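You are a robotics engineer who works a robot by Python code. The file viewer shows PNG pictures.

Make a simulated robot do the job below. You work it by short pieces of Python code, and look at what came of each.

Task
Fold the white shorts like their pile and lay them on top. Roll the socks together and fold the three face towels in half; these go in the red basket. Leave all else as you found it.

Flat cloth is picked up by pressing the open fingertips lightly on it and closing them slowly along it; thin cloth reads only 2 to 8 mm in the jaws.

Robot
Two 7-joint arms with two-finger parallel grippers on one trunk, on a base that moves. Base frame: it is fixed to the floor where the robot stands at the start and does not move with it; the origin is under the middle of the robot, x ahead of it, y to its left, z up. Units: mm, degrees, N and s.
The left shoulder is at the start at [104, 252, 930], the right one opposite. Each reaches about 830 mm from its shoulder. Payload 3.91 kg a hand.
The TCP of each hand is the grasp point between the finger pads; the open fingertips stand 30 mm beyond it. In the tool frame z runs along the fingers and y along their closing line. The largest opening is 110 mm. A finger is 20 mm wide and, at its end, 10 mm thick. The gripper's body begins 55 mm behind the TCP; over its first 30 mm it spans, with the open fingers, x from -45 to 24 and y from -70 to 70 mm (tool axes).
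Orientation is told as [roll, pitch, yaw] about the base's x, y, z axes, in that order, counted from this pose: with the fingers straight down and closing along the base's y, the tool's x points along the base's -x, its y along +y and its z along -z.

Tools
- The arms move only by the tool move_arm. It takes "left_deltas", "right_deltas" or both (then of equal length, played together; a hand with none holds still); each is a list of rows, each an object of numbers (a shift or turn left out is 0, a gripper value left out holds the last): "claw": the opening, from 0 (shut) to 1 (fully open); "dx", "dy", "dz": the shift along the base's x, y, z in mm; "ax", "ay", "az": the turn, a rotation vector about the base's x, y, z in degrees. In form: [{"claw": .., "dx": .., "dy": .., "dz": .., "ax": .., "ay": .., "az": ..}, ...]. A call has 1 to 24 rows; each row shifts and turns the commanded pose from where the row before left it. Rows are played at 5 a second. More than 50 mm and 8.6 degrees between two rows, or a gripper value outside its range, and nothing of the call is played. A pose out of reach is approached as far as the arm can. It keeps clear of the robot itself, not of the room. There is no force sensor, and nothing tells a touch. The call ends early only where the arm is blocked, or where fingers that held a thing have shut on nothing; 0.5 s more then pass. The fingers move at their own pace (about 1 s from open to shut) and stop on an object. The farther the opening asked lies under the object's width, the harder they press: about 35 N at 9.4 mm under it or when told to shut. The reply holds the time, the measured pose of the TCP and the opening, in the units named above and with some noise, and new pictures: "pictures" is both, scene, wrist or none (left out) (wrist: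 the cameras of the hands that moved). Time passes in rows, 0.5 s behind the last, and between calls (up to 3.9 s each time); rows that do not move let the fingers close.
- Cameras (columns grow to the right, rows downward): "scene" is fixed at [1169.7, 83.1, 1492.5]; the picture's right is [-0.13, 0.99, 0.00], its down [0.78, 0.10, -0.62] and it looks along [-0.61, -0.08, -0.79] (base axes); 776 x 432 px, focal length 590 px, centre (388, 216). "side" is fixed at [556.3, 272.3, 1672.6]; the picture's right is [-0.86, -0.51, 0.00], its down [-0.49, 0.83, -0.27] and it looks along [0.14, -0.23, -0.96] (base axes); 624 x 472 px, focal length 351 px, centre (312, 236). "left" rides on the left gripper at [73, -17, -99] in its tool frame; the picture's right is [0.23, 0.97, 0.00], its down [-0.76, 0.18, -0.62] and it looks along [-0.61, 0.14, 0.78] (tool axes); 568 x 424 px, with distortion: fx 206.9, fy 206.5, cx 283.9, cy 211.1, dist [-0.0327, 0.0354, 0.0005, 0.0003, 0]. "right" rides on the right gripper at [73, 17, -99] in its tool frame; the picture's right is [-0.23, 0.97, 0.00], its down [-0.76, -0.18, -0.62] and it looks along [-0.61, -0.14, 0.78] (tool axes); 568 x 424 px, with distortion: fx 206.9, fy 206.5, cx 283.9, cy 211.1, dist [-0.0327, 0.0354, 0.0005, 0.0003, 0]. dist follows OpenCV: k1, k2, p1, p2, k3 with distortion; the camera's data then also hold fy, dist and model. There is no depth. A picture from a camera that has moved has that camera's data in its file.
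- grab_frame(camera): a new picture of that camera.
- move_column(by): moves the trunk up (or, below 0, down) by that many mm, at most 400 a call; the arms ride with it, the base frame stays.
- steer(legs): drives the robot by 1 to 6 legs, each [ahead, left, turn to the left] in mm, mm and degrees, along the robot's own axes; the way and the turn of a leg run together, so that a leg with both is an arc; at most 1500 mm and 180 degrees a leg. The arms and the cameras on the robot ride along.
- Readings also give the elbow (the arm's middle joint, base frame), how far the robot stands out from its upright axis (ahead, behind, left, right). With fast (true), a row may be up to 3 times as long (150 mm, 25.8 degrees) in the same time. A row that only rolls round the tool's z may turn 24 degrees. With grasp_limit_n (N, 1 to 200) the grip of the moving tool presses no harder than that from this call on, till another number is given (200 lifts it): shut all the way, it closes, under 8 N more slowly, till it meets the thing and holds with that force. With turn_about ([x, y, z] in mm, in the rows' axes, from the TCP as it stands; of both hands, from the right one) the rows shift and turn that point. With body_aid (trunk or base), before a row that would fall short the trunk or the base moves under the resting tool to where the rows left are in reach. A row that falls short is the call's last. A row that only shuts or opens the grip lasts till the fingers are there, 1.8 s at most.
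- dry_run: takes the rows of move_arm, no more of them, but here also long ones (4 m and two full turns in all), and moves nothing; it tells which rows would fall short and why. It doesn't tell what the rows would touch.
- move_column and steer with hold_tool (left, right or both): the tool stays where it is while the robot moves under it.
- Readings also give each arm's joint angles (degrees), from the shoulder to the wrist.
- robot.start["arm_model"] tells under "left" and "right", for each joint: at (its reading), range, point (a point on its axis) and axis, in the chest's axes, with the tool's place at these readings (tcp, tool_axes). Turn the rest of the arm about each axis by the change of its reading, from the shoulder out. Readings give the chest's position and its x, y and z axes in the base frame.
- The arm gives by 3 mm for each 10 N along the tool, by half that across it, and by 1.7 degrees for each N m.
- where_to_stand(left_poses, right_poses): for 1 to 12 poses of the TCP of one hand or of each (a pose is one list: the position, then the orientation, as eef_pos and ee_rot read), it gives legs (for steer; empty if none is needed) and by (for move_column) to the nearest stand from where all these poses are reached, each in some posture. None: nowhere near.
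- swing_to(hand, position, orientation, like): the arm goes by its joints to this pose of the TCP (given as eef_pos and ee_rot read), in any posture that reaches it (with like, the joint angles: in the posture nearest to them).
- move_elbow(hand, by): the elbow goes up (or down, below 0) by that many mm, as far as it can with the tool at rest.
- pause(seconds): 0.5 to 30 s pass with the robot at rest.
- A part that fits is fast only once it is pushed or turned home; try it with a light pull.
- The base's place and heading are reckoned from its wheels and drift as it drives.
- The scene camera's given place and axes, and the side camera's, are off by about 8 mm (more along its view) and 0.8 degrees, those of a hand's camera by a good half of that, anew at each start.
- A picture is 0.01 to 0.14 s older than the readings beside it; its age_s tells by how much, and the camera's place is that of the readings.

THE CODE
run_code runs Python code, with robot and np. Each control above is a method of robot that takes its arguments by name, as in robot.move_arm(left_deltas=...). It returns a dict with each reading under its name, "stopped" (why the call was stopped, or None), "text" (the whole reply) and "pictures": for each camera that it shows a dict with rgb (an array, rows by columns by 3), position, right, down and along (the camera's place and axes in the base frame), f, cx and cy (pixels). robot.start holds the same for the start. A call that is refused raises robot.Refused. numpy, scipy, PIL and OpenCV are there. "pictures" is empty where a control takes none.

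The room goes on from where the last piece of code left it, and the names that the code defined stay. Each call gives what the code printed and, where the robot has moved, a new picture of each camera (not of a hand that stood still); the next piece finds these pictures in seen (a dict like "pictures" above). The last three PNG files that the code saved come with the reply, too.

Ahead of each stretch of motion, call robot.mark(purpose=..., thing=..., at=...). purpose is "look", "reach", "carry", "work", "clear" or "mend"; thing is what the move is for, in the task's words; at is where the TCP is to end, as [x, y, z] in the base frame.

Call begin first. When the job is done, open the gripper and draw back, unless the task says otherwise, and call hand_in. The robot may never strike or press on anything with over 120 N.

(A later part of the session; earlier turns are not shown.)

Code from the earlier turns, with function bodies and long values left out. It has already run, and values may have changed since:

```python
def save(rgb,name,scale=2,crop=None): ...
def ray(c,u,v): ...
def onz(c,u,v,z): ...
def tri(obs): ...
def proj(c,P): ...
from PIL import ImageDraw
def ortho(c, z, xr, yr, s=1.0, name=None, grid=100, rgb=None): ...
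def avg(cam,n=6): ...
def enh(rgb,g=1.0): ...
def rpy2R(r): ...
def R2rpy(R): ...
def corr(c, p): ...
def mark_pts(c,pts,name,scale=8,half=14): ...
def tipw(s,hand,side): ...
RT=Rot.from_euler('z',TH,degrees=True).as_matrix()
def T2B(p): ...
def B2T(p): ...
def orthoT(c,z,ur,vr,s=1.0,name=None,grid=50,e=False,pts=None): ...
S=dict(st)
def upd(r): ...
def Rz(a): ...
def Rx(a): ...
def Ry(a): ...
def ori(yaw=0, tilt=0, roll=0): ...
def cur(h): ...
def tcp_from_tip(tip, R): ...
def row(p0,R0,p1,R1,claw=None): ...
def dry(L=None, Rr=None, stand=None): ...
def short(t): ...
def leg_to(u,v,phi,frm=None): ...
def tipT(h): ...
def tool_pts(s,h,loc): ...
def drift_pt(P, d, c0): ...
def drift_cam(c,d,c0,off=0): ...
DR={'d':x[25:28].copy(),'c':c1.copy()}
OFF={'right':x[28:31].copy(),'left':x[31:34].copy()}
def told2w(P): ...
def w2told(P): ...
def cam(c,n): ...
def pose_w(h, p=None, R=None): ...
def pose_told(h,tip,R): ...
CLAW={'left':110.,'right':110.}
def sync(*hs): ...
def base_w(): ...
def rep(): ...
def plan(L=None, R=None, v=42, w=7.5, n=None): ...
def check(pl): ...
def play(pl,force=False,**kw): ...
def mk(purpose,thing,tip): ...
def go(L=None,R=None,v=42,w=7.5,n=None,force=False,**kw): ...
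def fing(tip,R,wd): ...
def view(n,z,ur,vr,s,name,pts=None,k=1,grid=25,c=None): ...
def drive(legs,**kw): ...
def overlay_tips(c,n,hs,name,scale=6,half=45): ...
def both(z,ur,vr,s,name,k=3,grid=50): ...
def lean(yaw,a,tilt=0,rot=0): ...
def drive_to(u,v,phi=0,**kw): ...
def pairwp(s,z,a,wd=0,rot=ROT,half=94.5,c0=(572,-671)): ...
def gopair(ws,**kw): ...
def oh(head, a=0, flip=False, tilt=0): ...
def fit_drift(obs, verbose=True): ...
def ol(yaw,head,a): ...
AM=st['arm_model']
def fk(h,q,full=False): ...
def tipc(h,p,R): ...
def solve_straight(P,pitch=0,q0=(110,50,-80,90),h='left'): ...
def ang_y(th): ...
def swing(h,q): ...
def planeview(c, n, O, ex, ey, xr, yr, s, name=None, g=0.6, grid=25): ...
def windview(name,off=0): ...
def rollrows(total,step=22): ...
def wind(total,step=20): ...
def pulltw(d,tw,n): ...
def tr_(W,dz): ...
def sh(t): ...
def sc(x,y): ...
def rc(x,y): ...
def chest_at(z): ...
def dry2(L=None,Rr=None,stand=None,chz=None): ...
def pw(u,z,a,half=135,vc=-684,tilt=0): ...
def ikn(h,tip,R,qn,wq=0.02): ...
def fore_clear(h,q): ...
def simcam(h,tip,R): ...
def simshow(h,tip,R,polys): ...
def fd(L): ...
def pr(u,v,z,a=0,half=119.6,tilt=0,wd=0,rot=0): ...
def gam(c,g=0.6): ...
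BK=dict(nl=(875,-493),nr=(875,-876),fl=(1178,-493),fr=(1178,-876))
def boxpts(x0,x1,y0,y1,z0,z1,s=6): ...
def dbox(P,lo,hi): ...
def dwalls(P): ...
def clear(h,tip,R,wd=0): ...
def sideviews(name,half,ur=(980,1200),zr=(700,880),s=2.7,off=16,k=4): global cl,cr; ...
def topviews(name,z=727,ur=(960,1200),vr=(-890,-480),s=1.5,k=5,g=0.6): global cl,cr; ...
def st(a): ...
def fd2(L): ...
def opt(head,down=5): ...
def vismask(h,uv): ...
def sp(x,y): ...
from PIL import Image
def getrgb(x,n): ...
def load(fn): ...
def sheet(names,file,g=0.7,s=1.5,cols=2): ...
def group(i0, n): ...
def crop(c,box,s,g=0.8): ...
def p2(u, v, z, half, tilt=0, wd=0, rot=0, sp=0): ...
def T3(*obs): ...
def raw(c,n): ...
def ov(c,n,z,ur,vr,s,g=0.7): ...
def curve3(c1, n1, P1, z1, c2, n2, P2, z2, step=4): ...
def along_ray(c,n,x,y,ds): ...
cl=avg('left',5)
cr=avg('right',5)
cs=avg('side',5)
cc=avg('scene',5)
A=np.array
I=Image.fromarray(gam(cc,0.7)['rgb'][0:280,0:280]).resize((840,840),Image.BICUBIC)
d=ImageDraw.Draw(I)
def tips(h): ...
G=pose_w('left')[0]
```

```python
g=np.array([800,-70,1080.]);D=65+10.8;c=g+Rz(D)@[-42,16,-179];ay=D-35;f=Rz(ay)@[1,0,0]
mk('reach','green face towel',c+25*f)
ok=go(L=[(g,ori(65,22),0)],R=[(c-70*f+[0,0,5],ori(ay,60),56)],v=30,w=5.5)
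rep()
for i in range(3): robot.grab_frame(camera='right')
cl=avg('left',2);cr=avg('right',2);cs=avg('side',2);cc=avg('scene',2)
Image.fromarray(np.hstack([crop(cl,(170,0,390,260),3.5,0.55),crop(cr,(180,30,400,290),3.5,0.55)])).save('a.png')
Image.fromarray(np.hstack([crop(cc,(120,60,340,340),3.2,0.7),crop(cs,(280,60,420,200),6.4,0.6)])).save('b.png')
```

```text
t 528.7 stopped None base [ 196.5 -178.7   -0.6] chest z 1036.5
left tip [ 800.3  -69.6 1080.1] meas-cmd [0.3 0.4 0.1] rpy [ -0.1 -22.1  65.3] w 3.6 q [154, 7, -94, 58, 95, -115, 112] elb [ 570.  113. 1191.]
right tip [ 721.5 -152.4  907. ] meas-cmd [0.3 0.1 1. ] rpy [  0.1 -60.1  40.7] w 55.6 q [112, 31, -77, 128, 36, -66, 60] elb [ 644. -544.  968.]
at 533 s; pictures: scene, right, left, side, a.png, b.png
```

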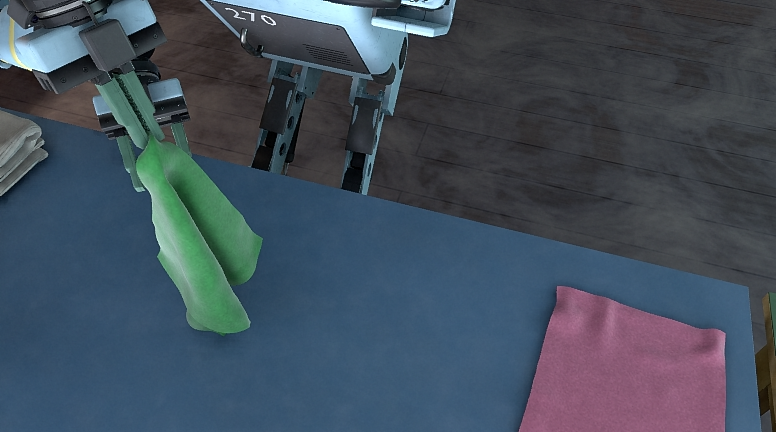

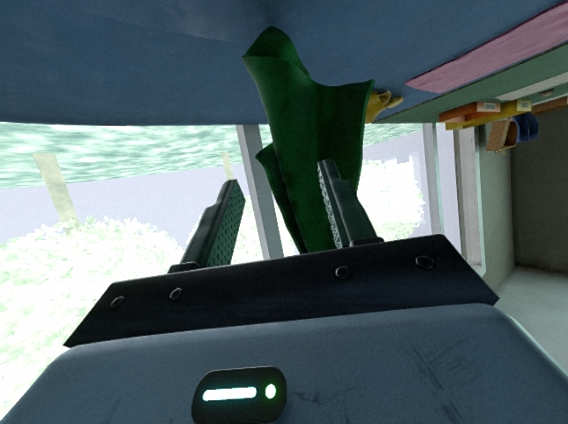

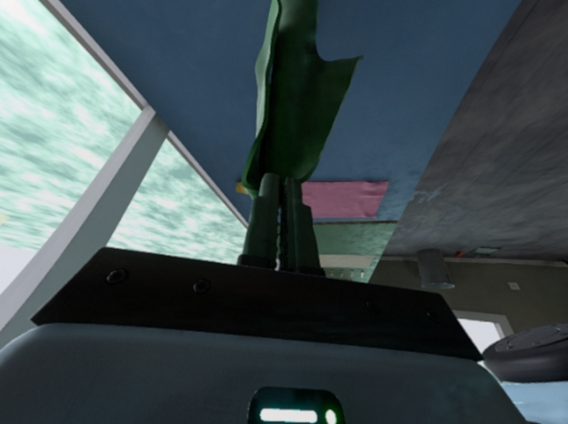

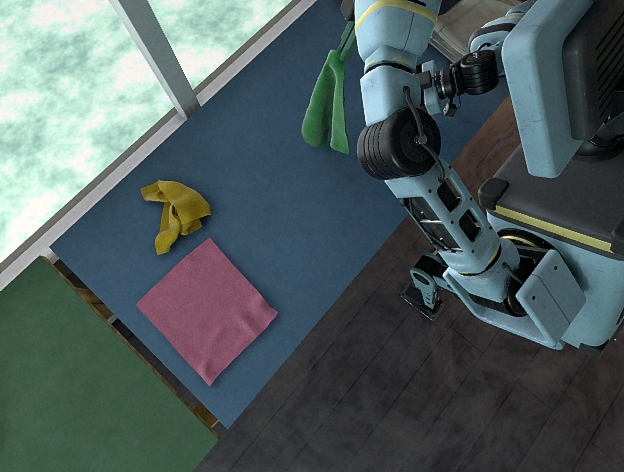

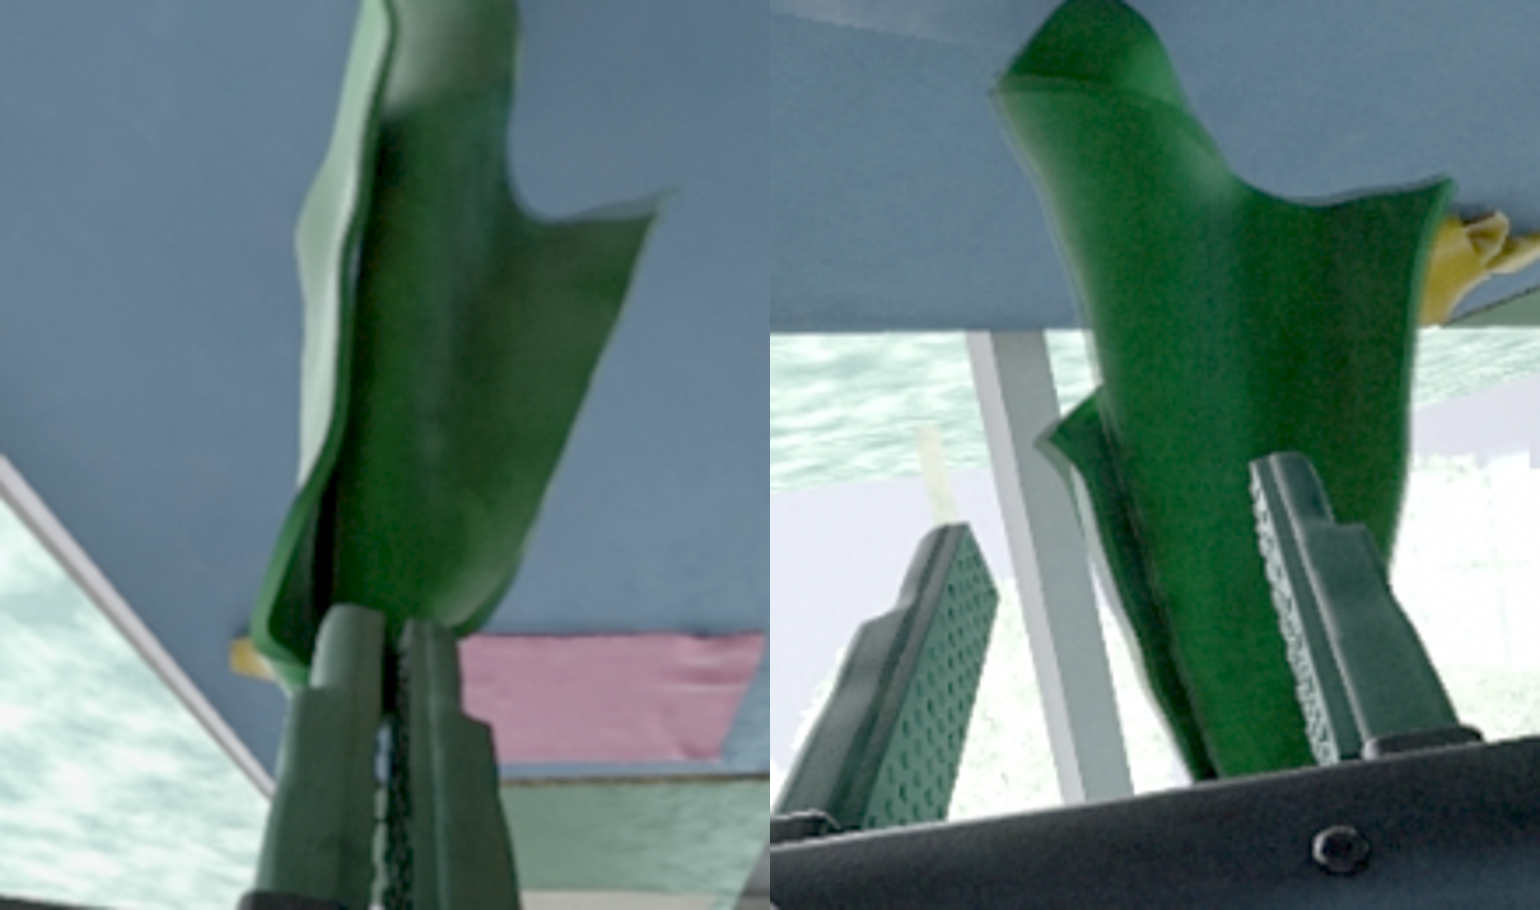

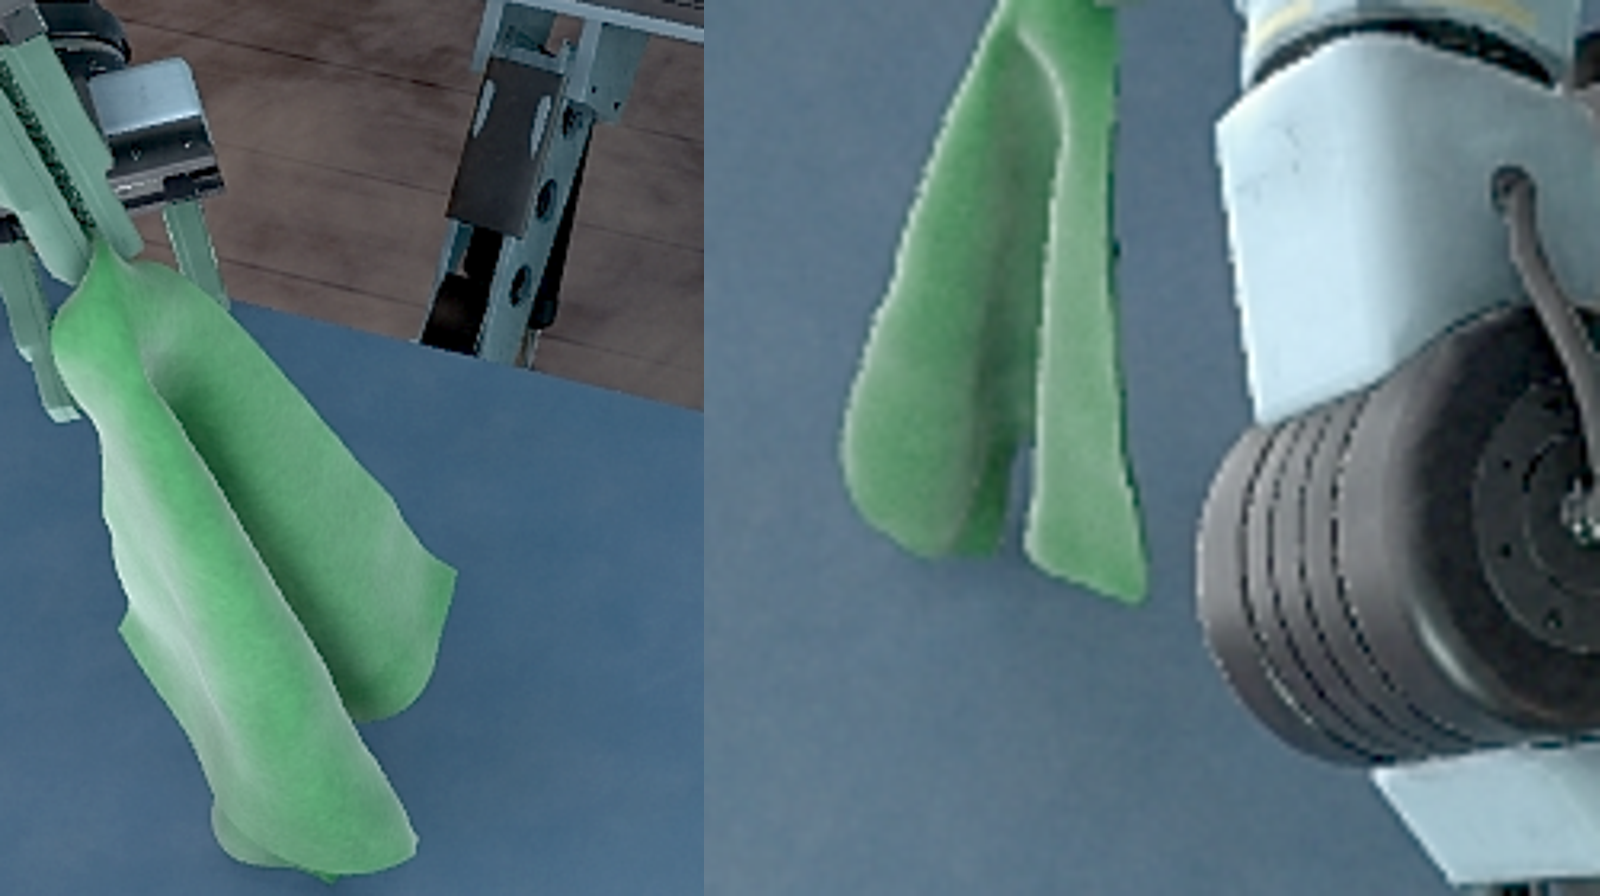

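```python
for i in range(4): robot.grab_frame(camera='right')
cl=avg('left',3);cr=avg('right',3);cs=avg('side',3);cc=avg('scene',3)
def cropg(c,box,s,g=0.6,step=10):
    x0,y0,x1,y1=box;I=Image.fromarray(crop(c,box,s,g));d=ImageDraw.Draw(I,'RGBA')
    for x in range(int(np.ceil(x0/step)*step),x1,step):
        X=(x-x0+0.5)*s;d.line([(X,0),(X,I.height)],fill=(255,255,0,50));d.text((X+1,0),str(x),fill=(255,255,0,255))
    for y in range(int(np.ceil(y0/step)*step),y1,step):
        Y=(y-y0+0.5)*s;d.line([(0,Y),(I.width,Y)],fill=(255,255,0,50));d.text((0,Y+1),str(y),fill=(255,255,0,255))
    return np.array(I)
Image.fromarray(np.hstack([cropg(cr,(220,10,390,270),4,0.4),cropg(cc,(120,100,280,360),4,0.7),cropg(cl,(230,0,330,260),4,0.5)])).save('a.png')
```

```text
at 533 s; pictures: a.png
```

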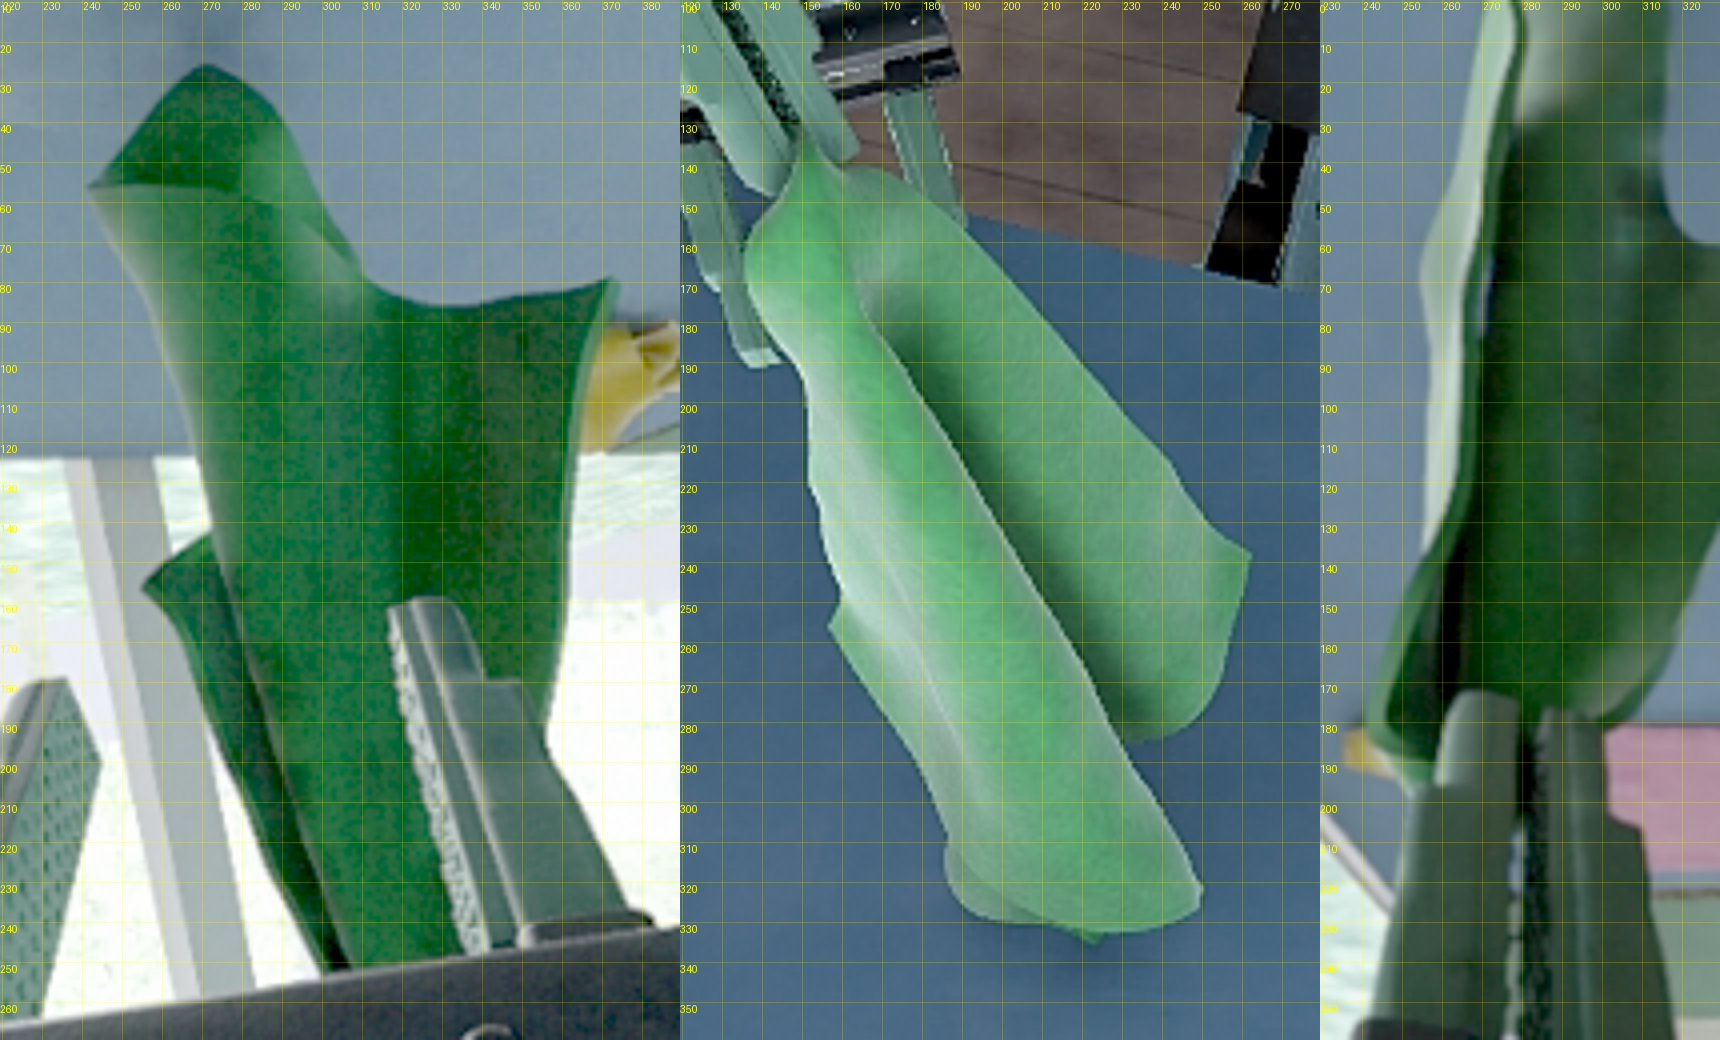

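```python
G=pose_w('left')[0];print(G)
for nm,obs in dict(G4=[(cr,'right',255,156),(cc,'scene',156.5,256)],G2=[(cr,'right',373,79),(cc,'scene',262,238),(cl,'left',361,57)],G2b=[(cr,'right',373,79),(cl,'left',361,57)],low=[(cr,'right',271,26),(cc,'scene',223,335)],fold=[(cr,'right',242,56),(cc,'scene',187,322)]).items():
    p,r=T3(*obs);print(nm,p,r,np.round(p-G),np.linalg.norm(p-G).round())
def pt_on(c1,n1,x,y,c2,n2,poly):
    # point of ray 1 that falls on a polyline in picture 2
    o,d=ray(cam(c1,n1),x,y);ts=np.arange(60,900,0.5);X=o+d*ts[:,None];uv=proj(cam(c2,n2),X)
    P=np.array(poly,float);s=np.r_[0,np.cumsum(np.linalg.norm(np.diff(P,axis=0),axis=1))];t=np.arange(0,s[-1],0.2);D=np.c_[np.interp(t,s,P[:,0]),np.interp(t,s,P[:,1])]
    e=np.linalg.norm(uv[:,None]-D[None],axis=2).min(1);k=e.argmin();return np.round(B2T(X[k]),0),round(e[k],1)
low_edge=[(156.5,256),(170,278),(180,295),(187,310),(200,328),(225,333),(249,324)]
for x,y in[(262,148),(272,143)]: print('low edge',pt_on(cr,'right',x,y,cc,'scene',low_edge))
up_edge=[(156.5,256),(160,248),(155,235),(152,215),(150,195),(140,180),(136,165)]
for x,y in[(263,164),(270,185),(285,220),(300,250)]: print('up edge',pt_on(cr,'right',x,y,cc,'scene',up_edge))
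print('fold ray',along_ray(cr,'right',276,155,range(160,280,20)))
print('cam',B2T(cam(cr,'right')['position']))
print('left rays',along_ray(cl,'left',278,5,range(220,340,20)),along_ray(cl,'left',290,5,range(220,340,20)))
```

```text
[ 800.25488247  -69.62488829 1080.14216932]
G4 [ 811.  -118.3  881.1] [0.9 0.9] [  11.  -49. -199.] 205.0
G2 [718.5 -24.2 835.7] [0.1 3.7 3.7] [ -82.   45. -244.] 262.0
G2b [720.1 -24.8 834.9] [1.8 1.8] [ -80.   45. -245.] 262.0
low [822.1 -54.  725.1] [0. 0.] [  22.   16. -355.] 356.0
fold [833.1 -96.7 759.1] [0.2 0.2] [  33.  -27. -321.] 324.0
low edge (array([ 821., -103.,  871.]), np.float64(0.0))
low edge (array([841., -74., 862.]), np.float64(0.1))
up edge (array([ 810., -112.,  892.]), np.float64(0.1))
up edge (array([ 800., -114.,  917.]), np.float64(0.1))
up edge (array([ 796., -107.,  959.]), np.float64(0.1))
up edge (array([ 804.,  -88., 1004.]), np.float64(0.1))
fold ray [array([ 730., -144.,  896.,  211.]), array([ 747., -133.,  893.,  205.]), array([ 764., -122.,  890.,  200.]), array([ 780., -111.,  888.,  198.]), array([ 797., -101.,  885.,  197.]), array([813., -90., 883., 199.])]
cam [ 597.70880649 -230.91671876  916.28777907]
left rays [array([ 801., -129.,  958.,  136.]), array([ 804., -124.,  939.,  152.]), array([ 808., -120.,  920.,  168.]), array([ 811., -115.,  901.,  186.]), array([ 814., -110.,  881.,  203.]), array([ 817., -105.,  862.,  221.])] [array([ 792., -127.,  957.,  136.]), array([ 795., -122.,  938.,  152.]), array([ 797., -117.,  919.,  168.]), array([ 800., -112.,  899.,  186.]), array([ 802., -107.,  880.,  203.]), array([ 805., -102.,  861.,  222.])]
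at 533 s; pictures: none, as the robot has not moved
```

```python
C4=np.array([811,-118.3,881.]);ay=56;f=Rz(ay)@[1,0,0];nn=Rz(ay)@[0,1,0]
tip1=C4+20*f-6*nn+[0,0,-8]
mk('reach','green face towel',tip1)
cr_prev=cr
ok=go(R=[(C4-22*f-6*nn+[0,0,-4],ori(ay,60),34)],v=26)
rep()
cr=avg('right',3);cc=avg('scene',3)
Image.fromarray(np.hstack([cropg(cr,(220,90,340,260),6,0.45),cropg(cc,(100,170,220,340),6,0.7)])).save('a.png')
```

```text
t 534.5 stopped None base [ 196.6 -178.7   -0.6] chest z 1036.5
left tip [ 800.2  -69.6 1080.3] meas-cmd [0.2 0.4 0.3] rpy [ -0.1 -22.1  65.2] w 3.6 q [154, 7, -94, 58, 95, -115, 112] elb [ 570.  113. 1191.]
right tip [ 803.7 -139.3  877.5] meas-cmd [-0.   0.6  0.5] rpy [  0.2 -59.8  55.8] w 33.6 q [114, 31, -81, 104, 60, -39, 26] elb [ 646. -543.  976.]
at 535 s; pictures: scene, right, side, a.png
```

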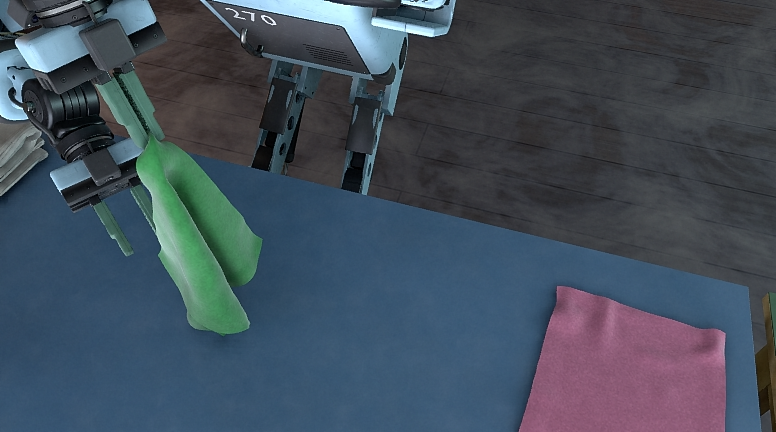

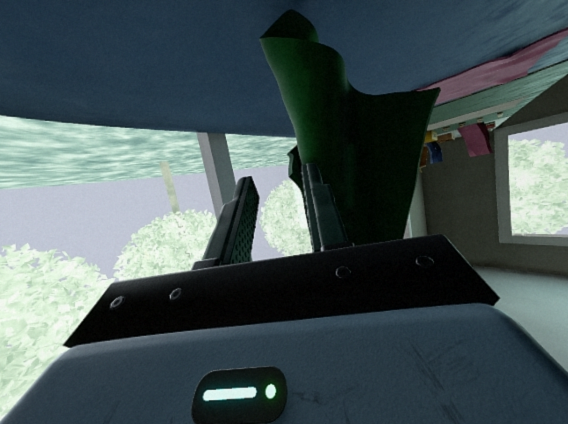

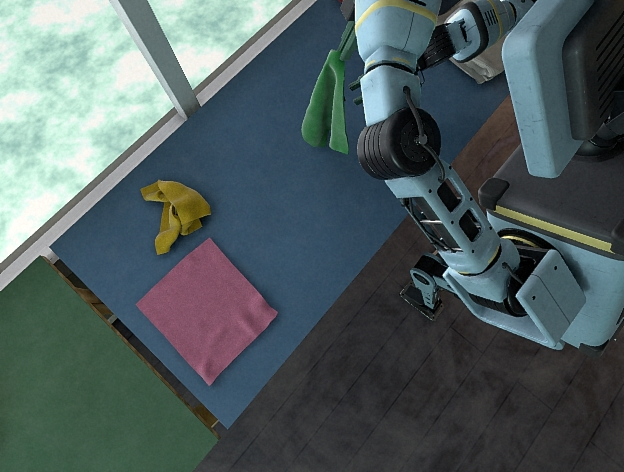

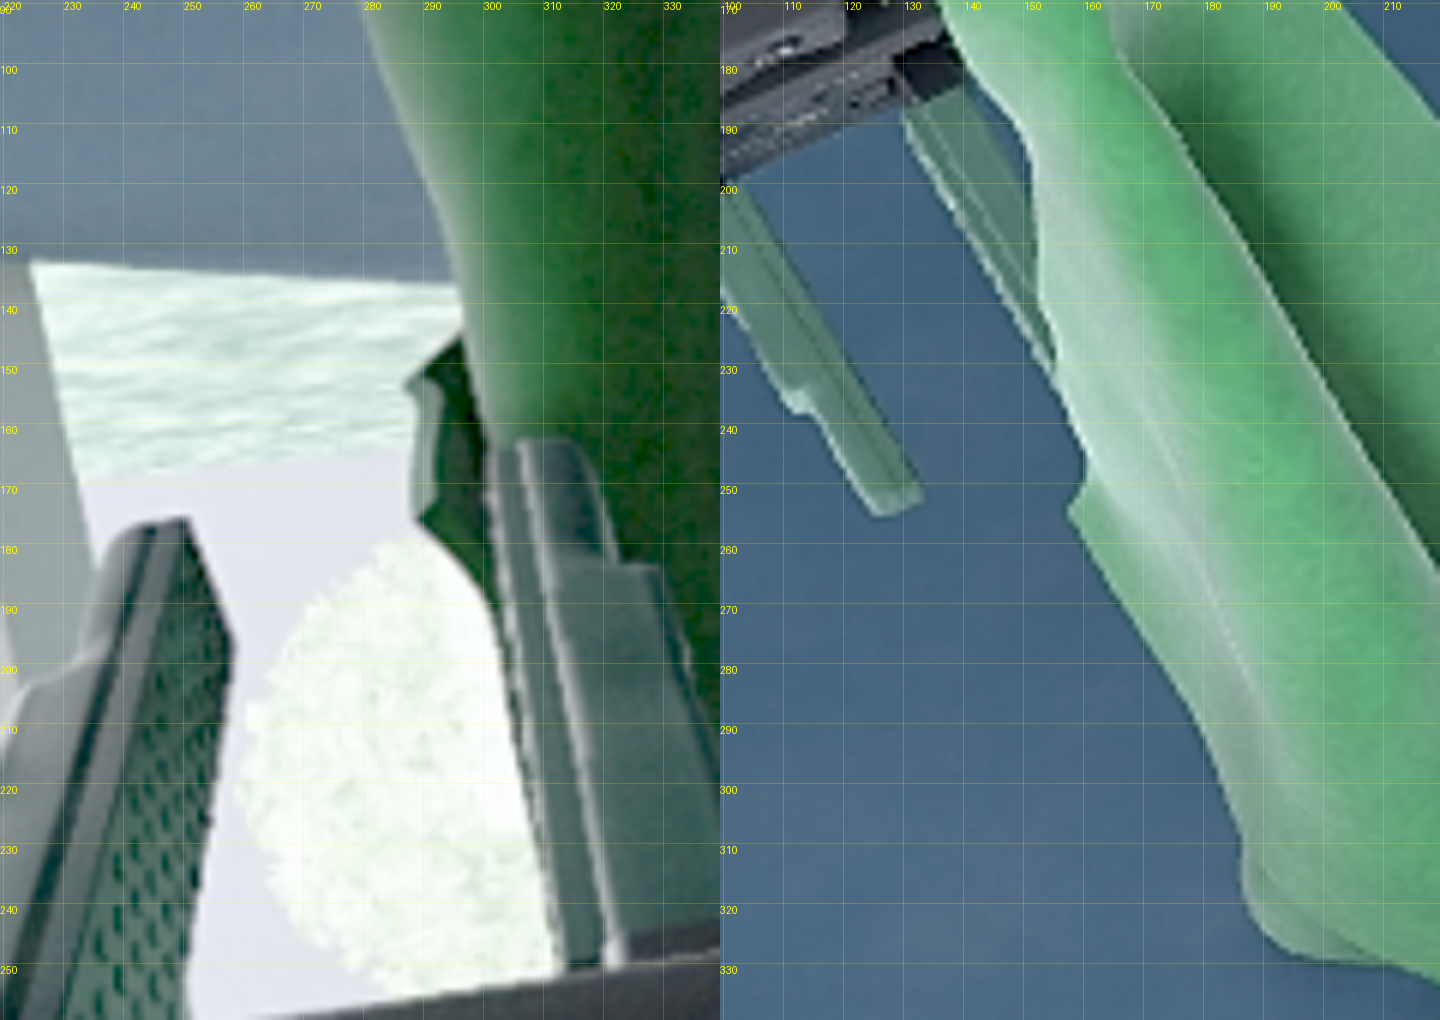

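```python
p,r=T3((cr_prev,'right',255,156),(cr,'right',287,153.5));print(p,r)
t0=pose_w('right')[0]+[0,0,8.7]
def loc(p): d=np.array(p)-t0;return np.round([d@f,d@nn,d[2]],1)
print('corner',loc(p))
up_prev=[(255,156),(263,164),(270,185),(285,220),(300,250)]
for x,y in[(289,165),(289,176),(296,183),(301,192)]:
    q,e=pt_on(cr,'right',x,y,cr_prev,'right',up_prev);print(q,e,loc(q))
low_prev=[(255,156),(262,148),(272,143)]
q,e=pt_on(cr,'right',296,146,cr_prev,'right',low_prev);print('low',q,e,loc(q))
q,e=pt_on(cr,'right',299,155,cr_prev,'right',[(265,110),(272,143),(285,190)]);print('fold',q,e,loc(q))
for nm,(x,y) in dict(leftf=(300.5,164),rightf=(250.5,176)).items():
    o,d=ray(cam(cr,'right'),x,y);o=B2T(o);d=RT.T@d;t=((t0-[0,0,8.7]-5*f)-o)@f/(d@f);print(nm,loc(o+t*d))
```

```text
[ 805.7 -122.1  874.4] [7.9 7.9]
corner [ 15.4   7.9 -11.8]
[ 808. -119.  875.] 6.6 [ 19.3   7.8 -11.2]
[ 810. -119.  883.] 0.1 [20.4  6.1 -3.2]
[ 807. -115.  890.] 0.1 [22.  10.8  3.8]
[ 805. -114.  898.] 0.0 [21.7 13.  11.8]
low [823. -84. 856.] 8.0 [ 56.7  14.9 -30.2]
fold [818. -89. 866.] 0.1 [ 49.7  16.3 -20.2]
leftf [-5.  17.5 -8.5]
rightf [ -5.  -17.4  -7.5]
at 535 s; pictures: none, as the robot has not moved
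```

```python
tip1=C4+21*f-7*nn+[0,0,-8]
ok=go(R=[(tip1,ori(ay,60),34),(tip1+3*nn,ori(ay,60),0)],v=14,n=[3,5])
rep()
cr=avg('right',2);cc=avg('scene',2)
Image.fromarray(np.hstack([cropg(cr,(220,90,340,260),6,0.45),cropg(cc,(100,170,220,340),6,0.7)])).save('a.png')
```

```text
t 542.4 stopped None base [ 196.6 -178.7   -0.6] chest z 1036.0
left tip [ 800.2  -69.6 1080.2] meas-cmd [0.2 0.4 0.2] rpy [ -0.1 -22.1  65.2] w 3.6 q [154, 7, -93, 58, 95, -115, 112] elb [ 570.  113. 1190.]
right tip [ 826.1 -102.4  873.8] meas-cmd [0.1 0.7 0.8] rpy [  0.3 -59.8  55.5] w 2.8 q [115, 24, -83, 96, 60, -37, 25] elb [ 658. -502.  978.]
at 542 s; pictures: scene, right, side, a.png
```

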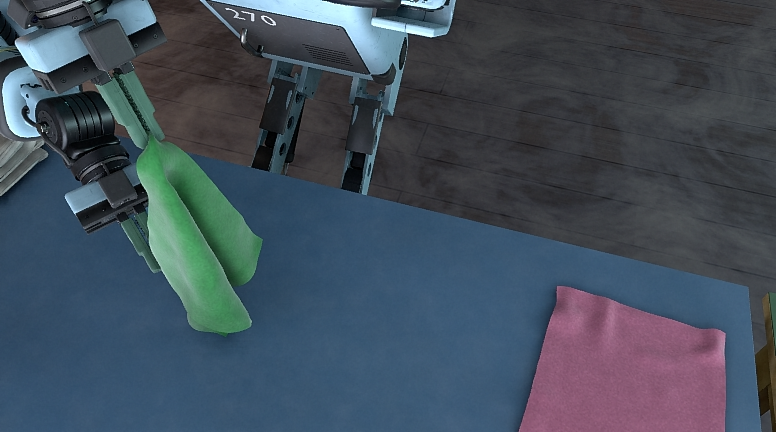

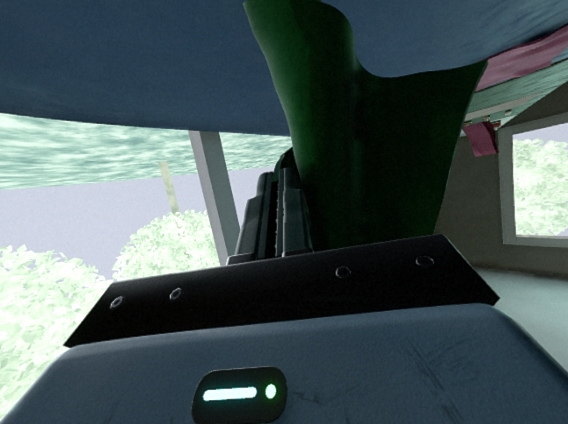

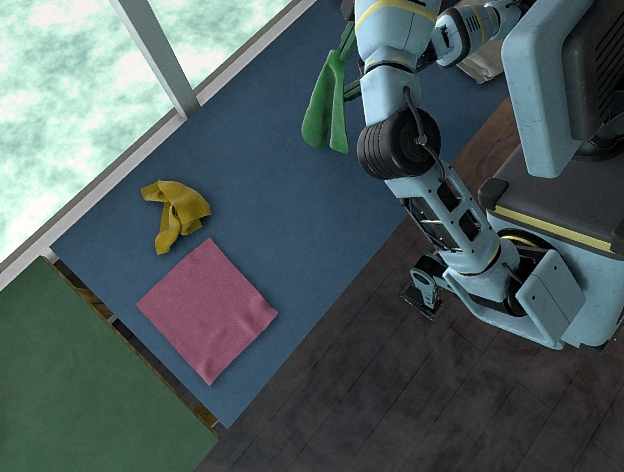

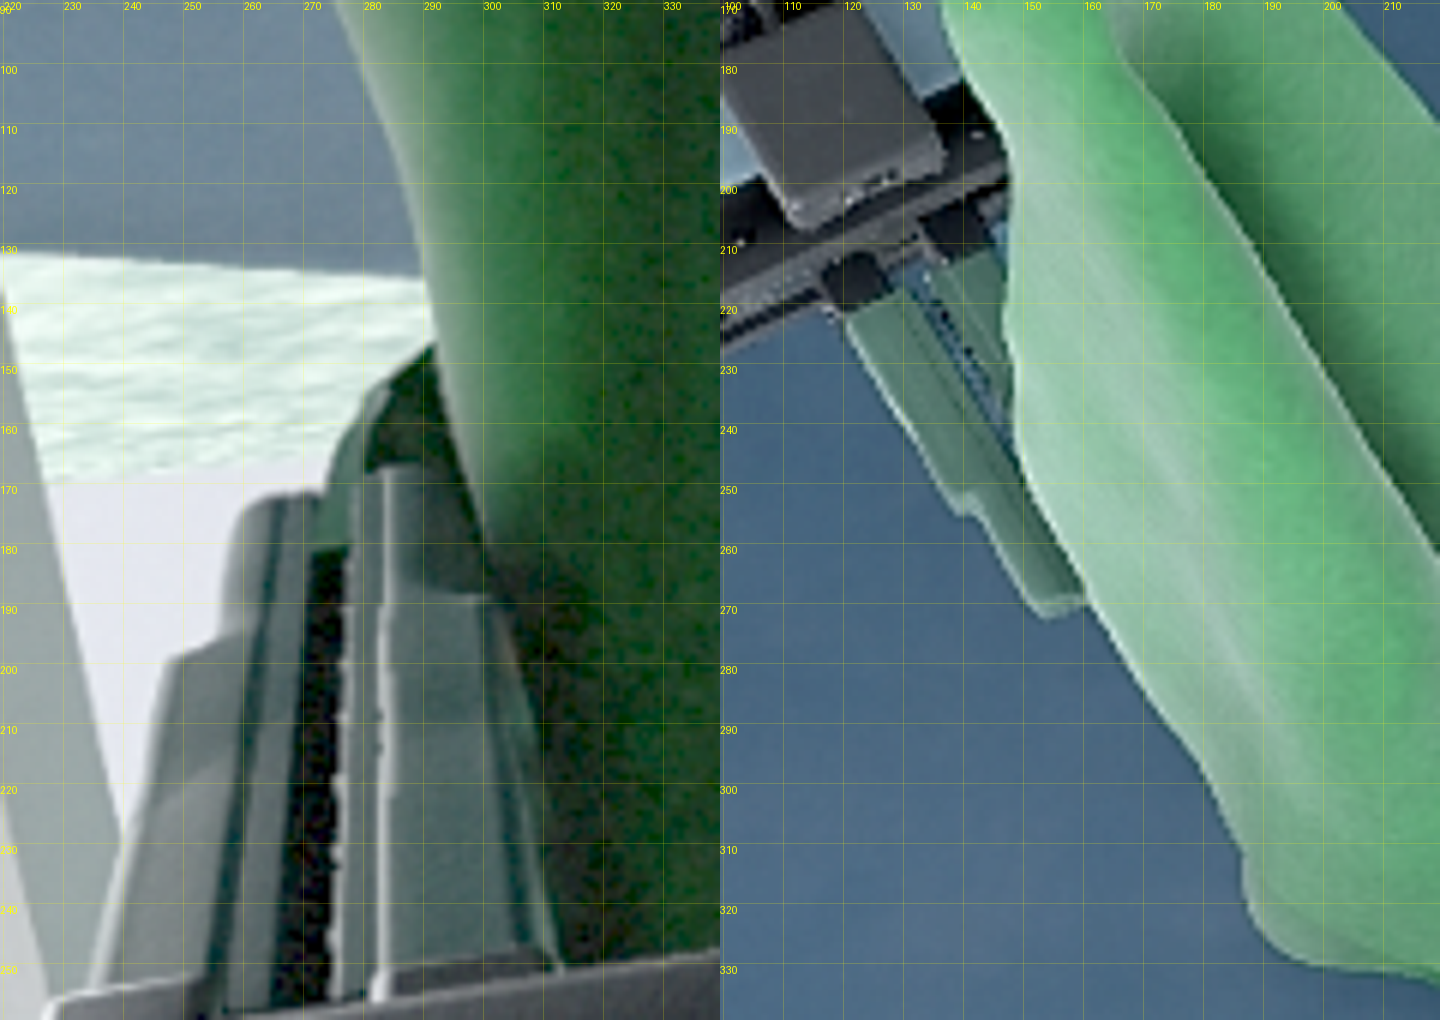

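```python
L=[((830,-55,1062),Ry(-8)@ori(0,12),0),((890,-52,1015),lean(-80,22,0),0)]
Rw=[((845,-197,925),Ry(-10)@ori(72,32),0),((890,-252,1015),lean(85,22,0),0)]
mk('work','green face towel',(890,-152,1015))
ok=go(L,Rw,v=26,w=8)
rep()
cl=avg('left',2);cr=avg('right',2);cc=avg('scene',2)
Image.fromarray(np.hstack([crop(cl,(130,0,410,280),3,0.55),crop(cr,(150,0,430,280),3,0.55)])).save('a.png')
```

```text
t 547.0 stopped None base [ 196.5 -178.7   -0.6] chest z 1036.2
left tip [ 890.2  -51.1 1015.4] meas-cmd [0.2 0.9 0.4] rpy [ 21.8  -3.7 -80.7] w 3.6 q [143, 19, -88, 65, 86, -90, -34] elb [ 578.  187. 1130.]
right tip [ 890.3 -251.8 1015.5] meas-cmd [0.3 0.2 0.5] rpy [-21.8  -2.   85.2] w 2.8 q [146, 9, -92, 56, 91, -88, -38] elb [ 647. -419. 1147.]
at 549 s; pictures: scene, right, left, side, a.png
```

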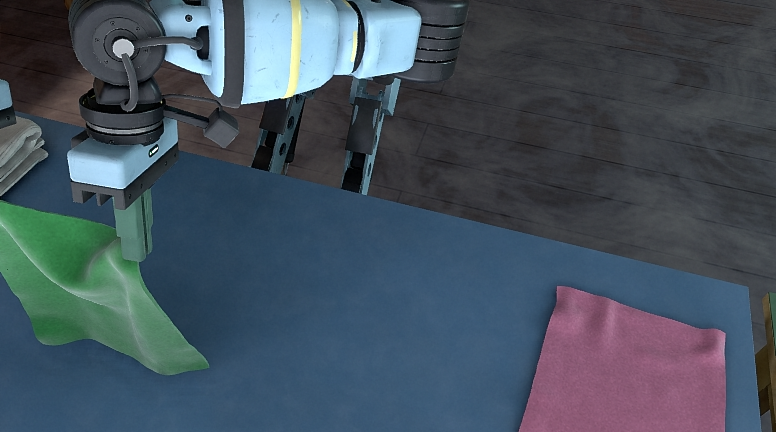

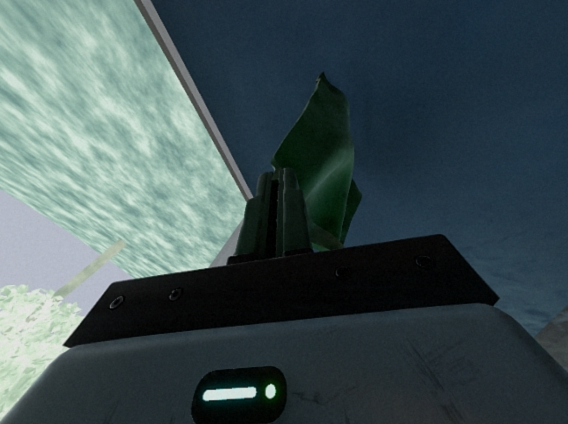

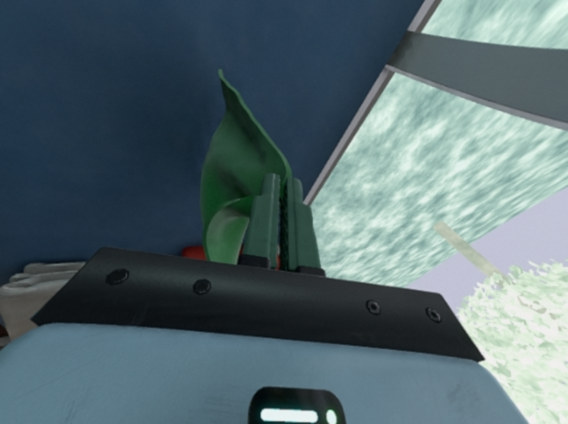

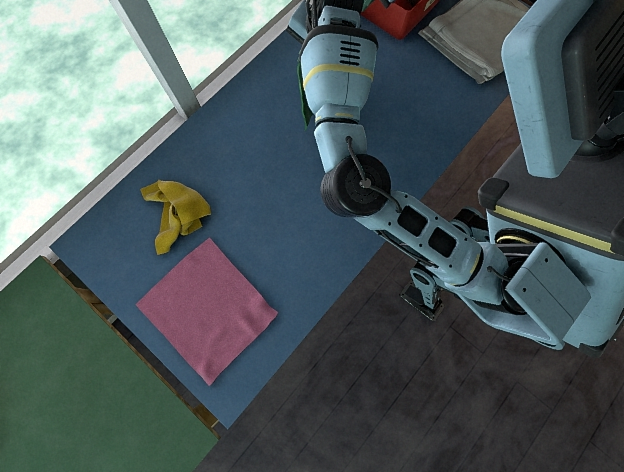

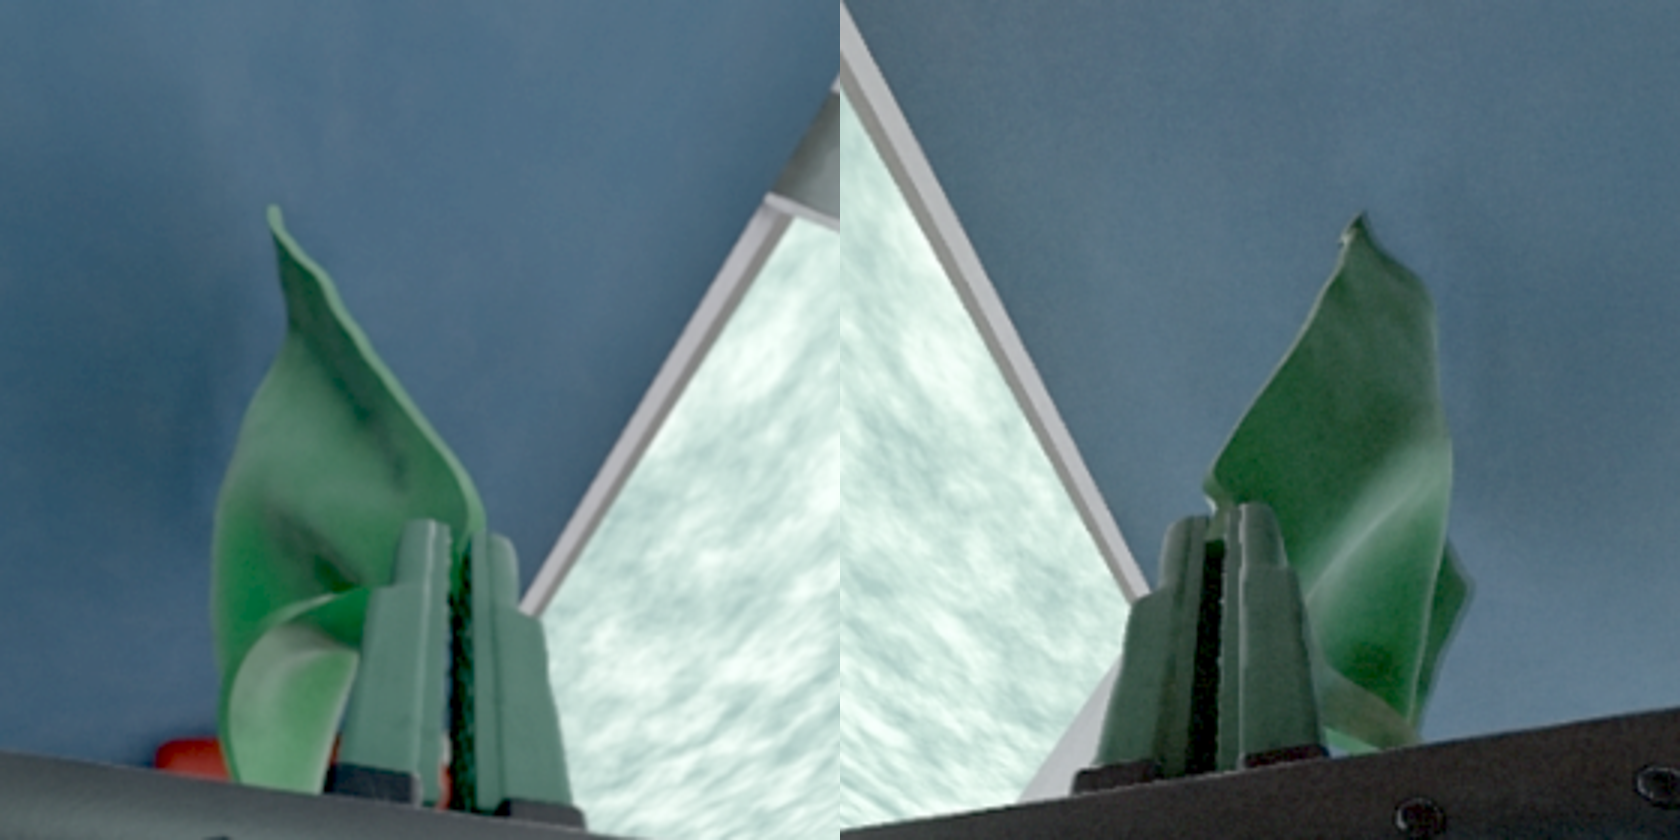

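```python
def p3(u,v,z,a,half,wd=0,yl=-88,yr=88,t=0):
    return (np.array([u,v+half,z],float),lean(yl,a,t),wd),(np.array([u,v-half,z],float),lean(yr,a,t),wd)
vc=-152
ws=[p3(935,vc,985,27,104),p3(890,vc,925,28,107),p3(820,vc,865,30,107),p3(750,vc,805,32,107),p3(695,vc,758,32,107),p3(668,vc,732,32,107)]
mk('work','green face towel',(668,vc,732))
ok=gopair(ws,v=28)
rep()
cl=avg('left',1);cr=avg('right',1)
both(725,(620,1000),(-330,30),2.2,'b.png',k=2)
```

```text
t 553.2 stopped None base [ 196.6 -178.7   -0.6] chest z 1035.5
left tip [667.9 -44.4 732.2] meas-cmd [-0.1  0.6  0.2] rpy [ 31.8  -0.9 -88.3] w 3.6 q [120, 39, -108, 133, 41, -83, 15] elb [537. 286. 993.]
right tip [ 668.2 -258.2  733. ] meas-cmd [0.2 0.8 1. ] rpy [-32.   -1.   88.3] w 2.8 q [126, 25, -112, 127, 47, -82, 23] elb [ 660. -509. 1025.]
at 553 s; pictures: scene, right, left, side, b.png
```

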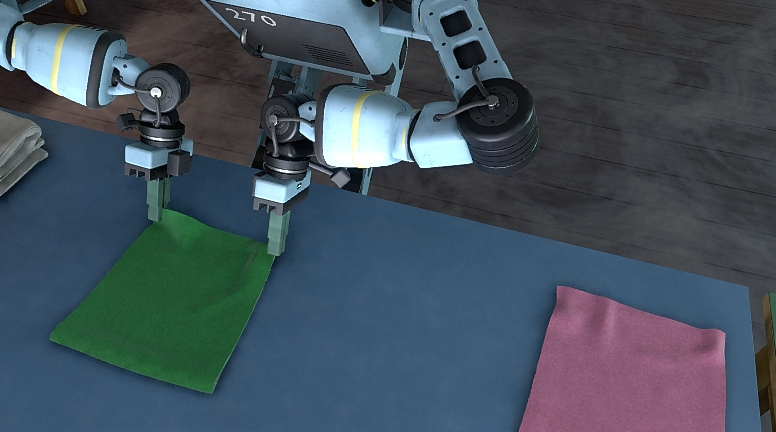

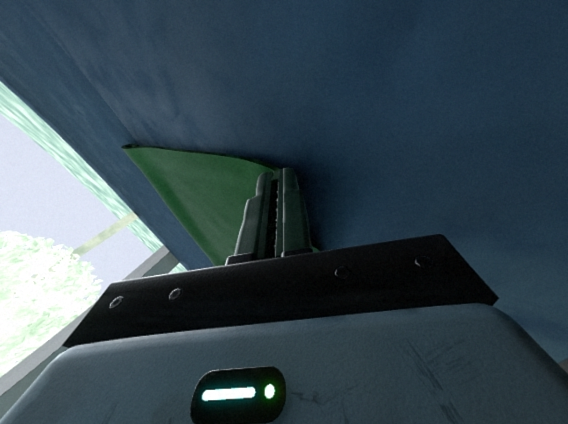

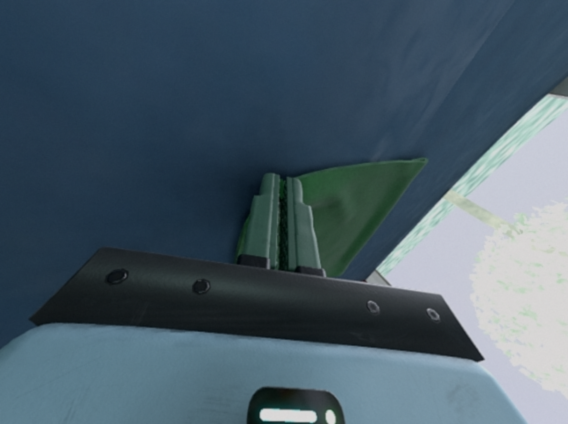

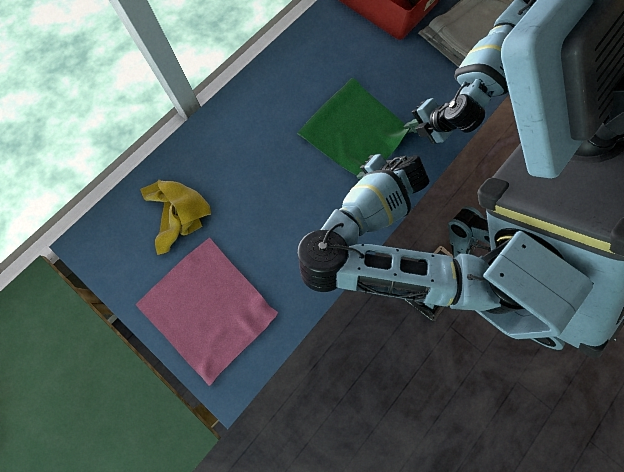

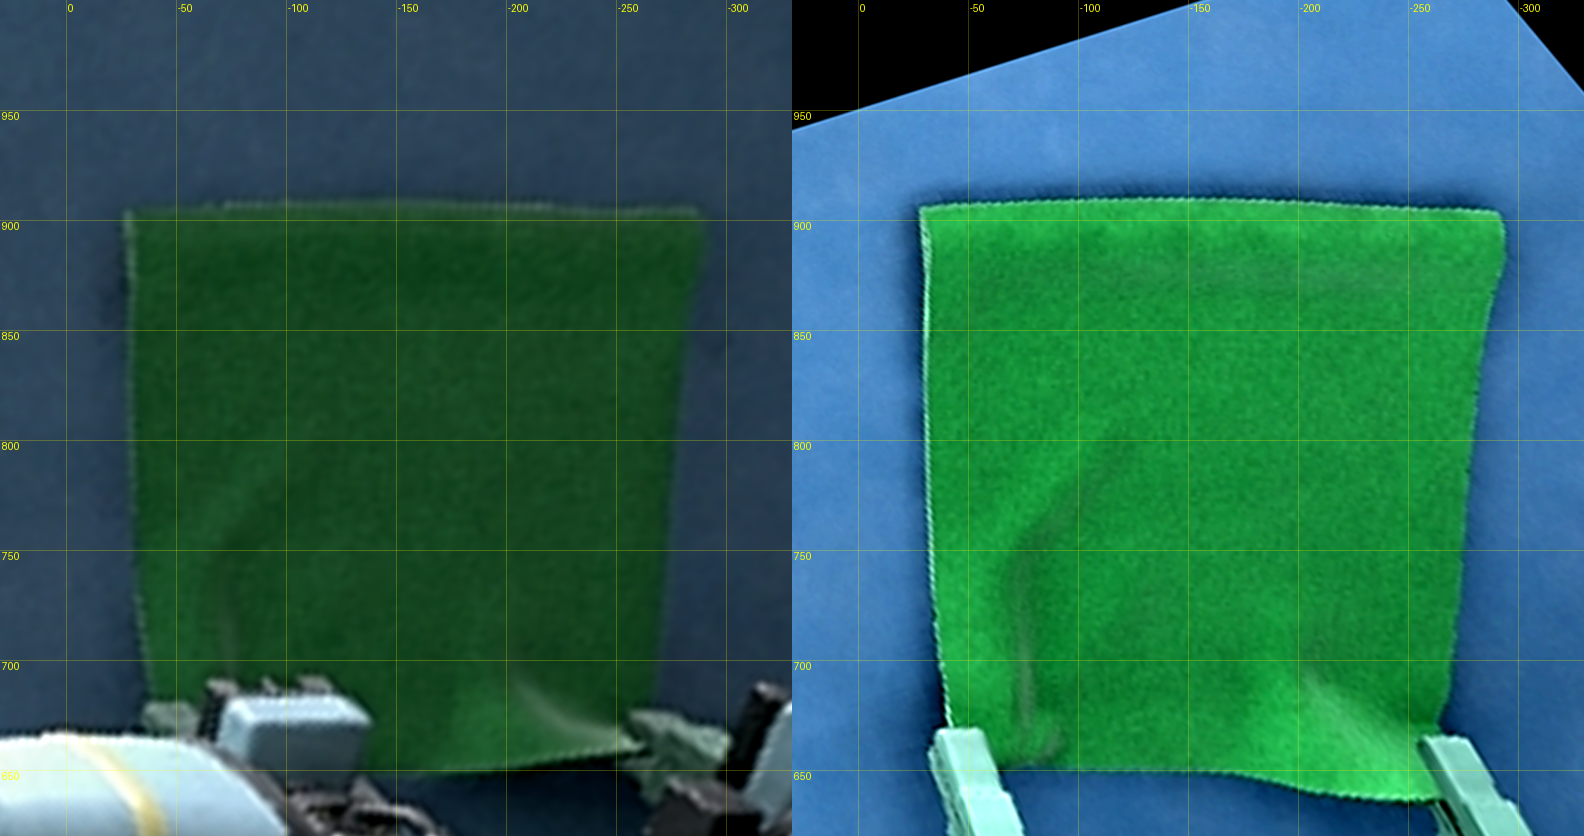

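```python
cl=avg('left',8);cr=avg('right',8);cc=avg('scene',8);cs=avg('side',8)
Image.fromarray(np.vstack([np.hstack([crop(cl,(340,135,460,205),7,0.45),crop(cr,(105,125,225,195),7,0.4)]),np.hstack([crop(cc,(150,345,270,415),7,0.6),crop(cc,(30,300,150,370),7,0.6)])])).save('a.png')
Image.fromarray(crop(cs,(285,65,425,185),8,0.55)).save('b.png')
```

```text
at 553 s; pictures: a.png, b.png
```

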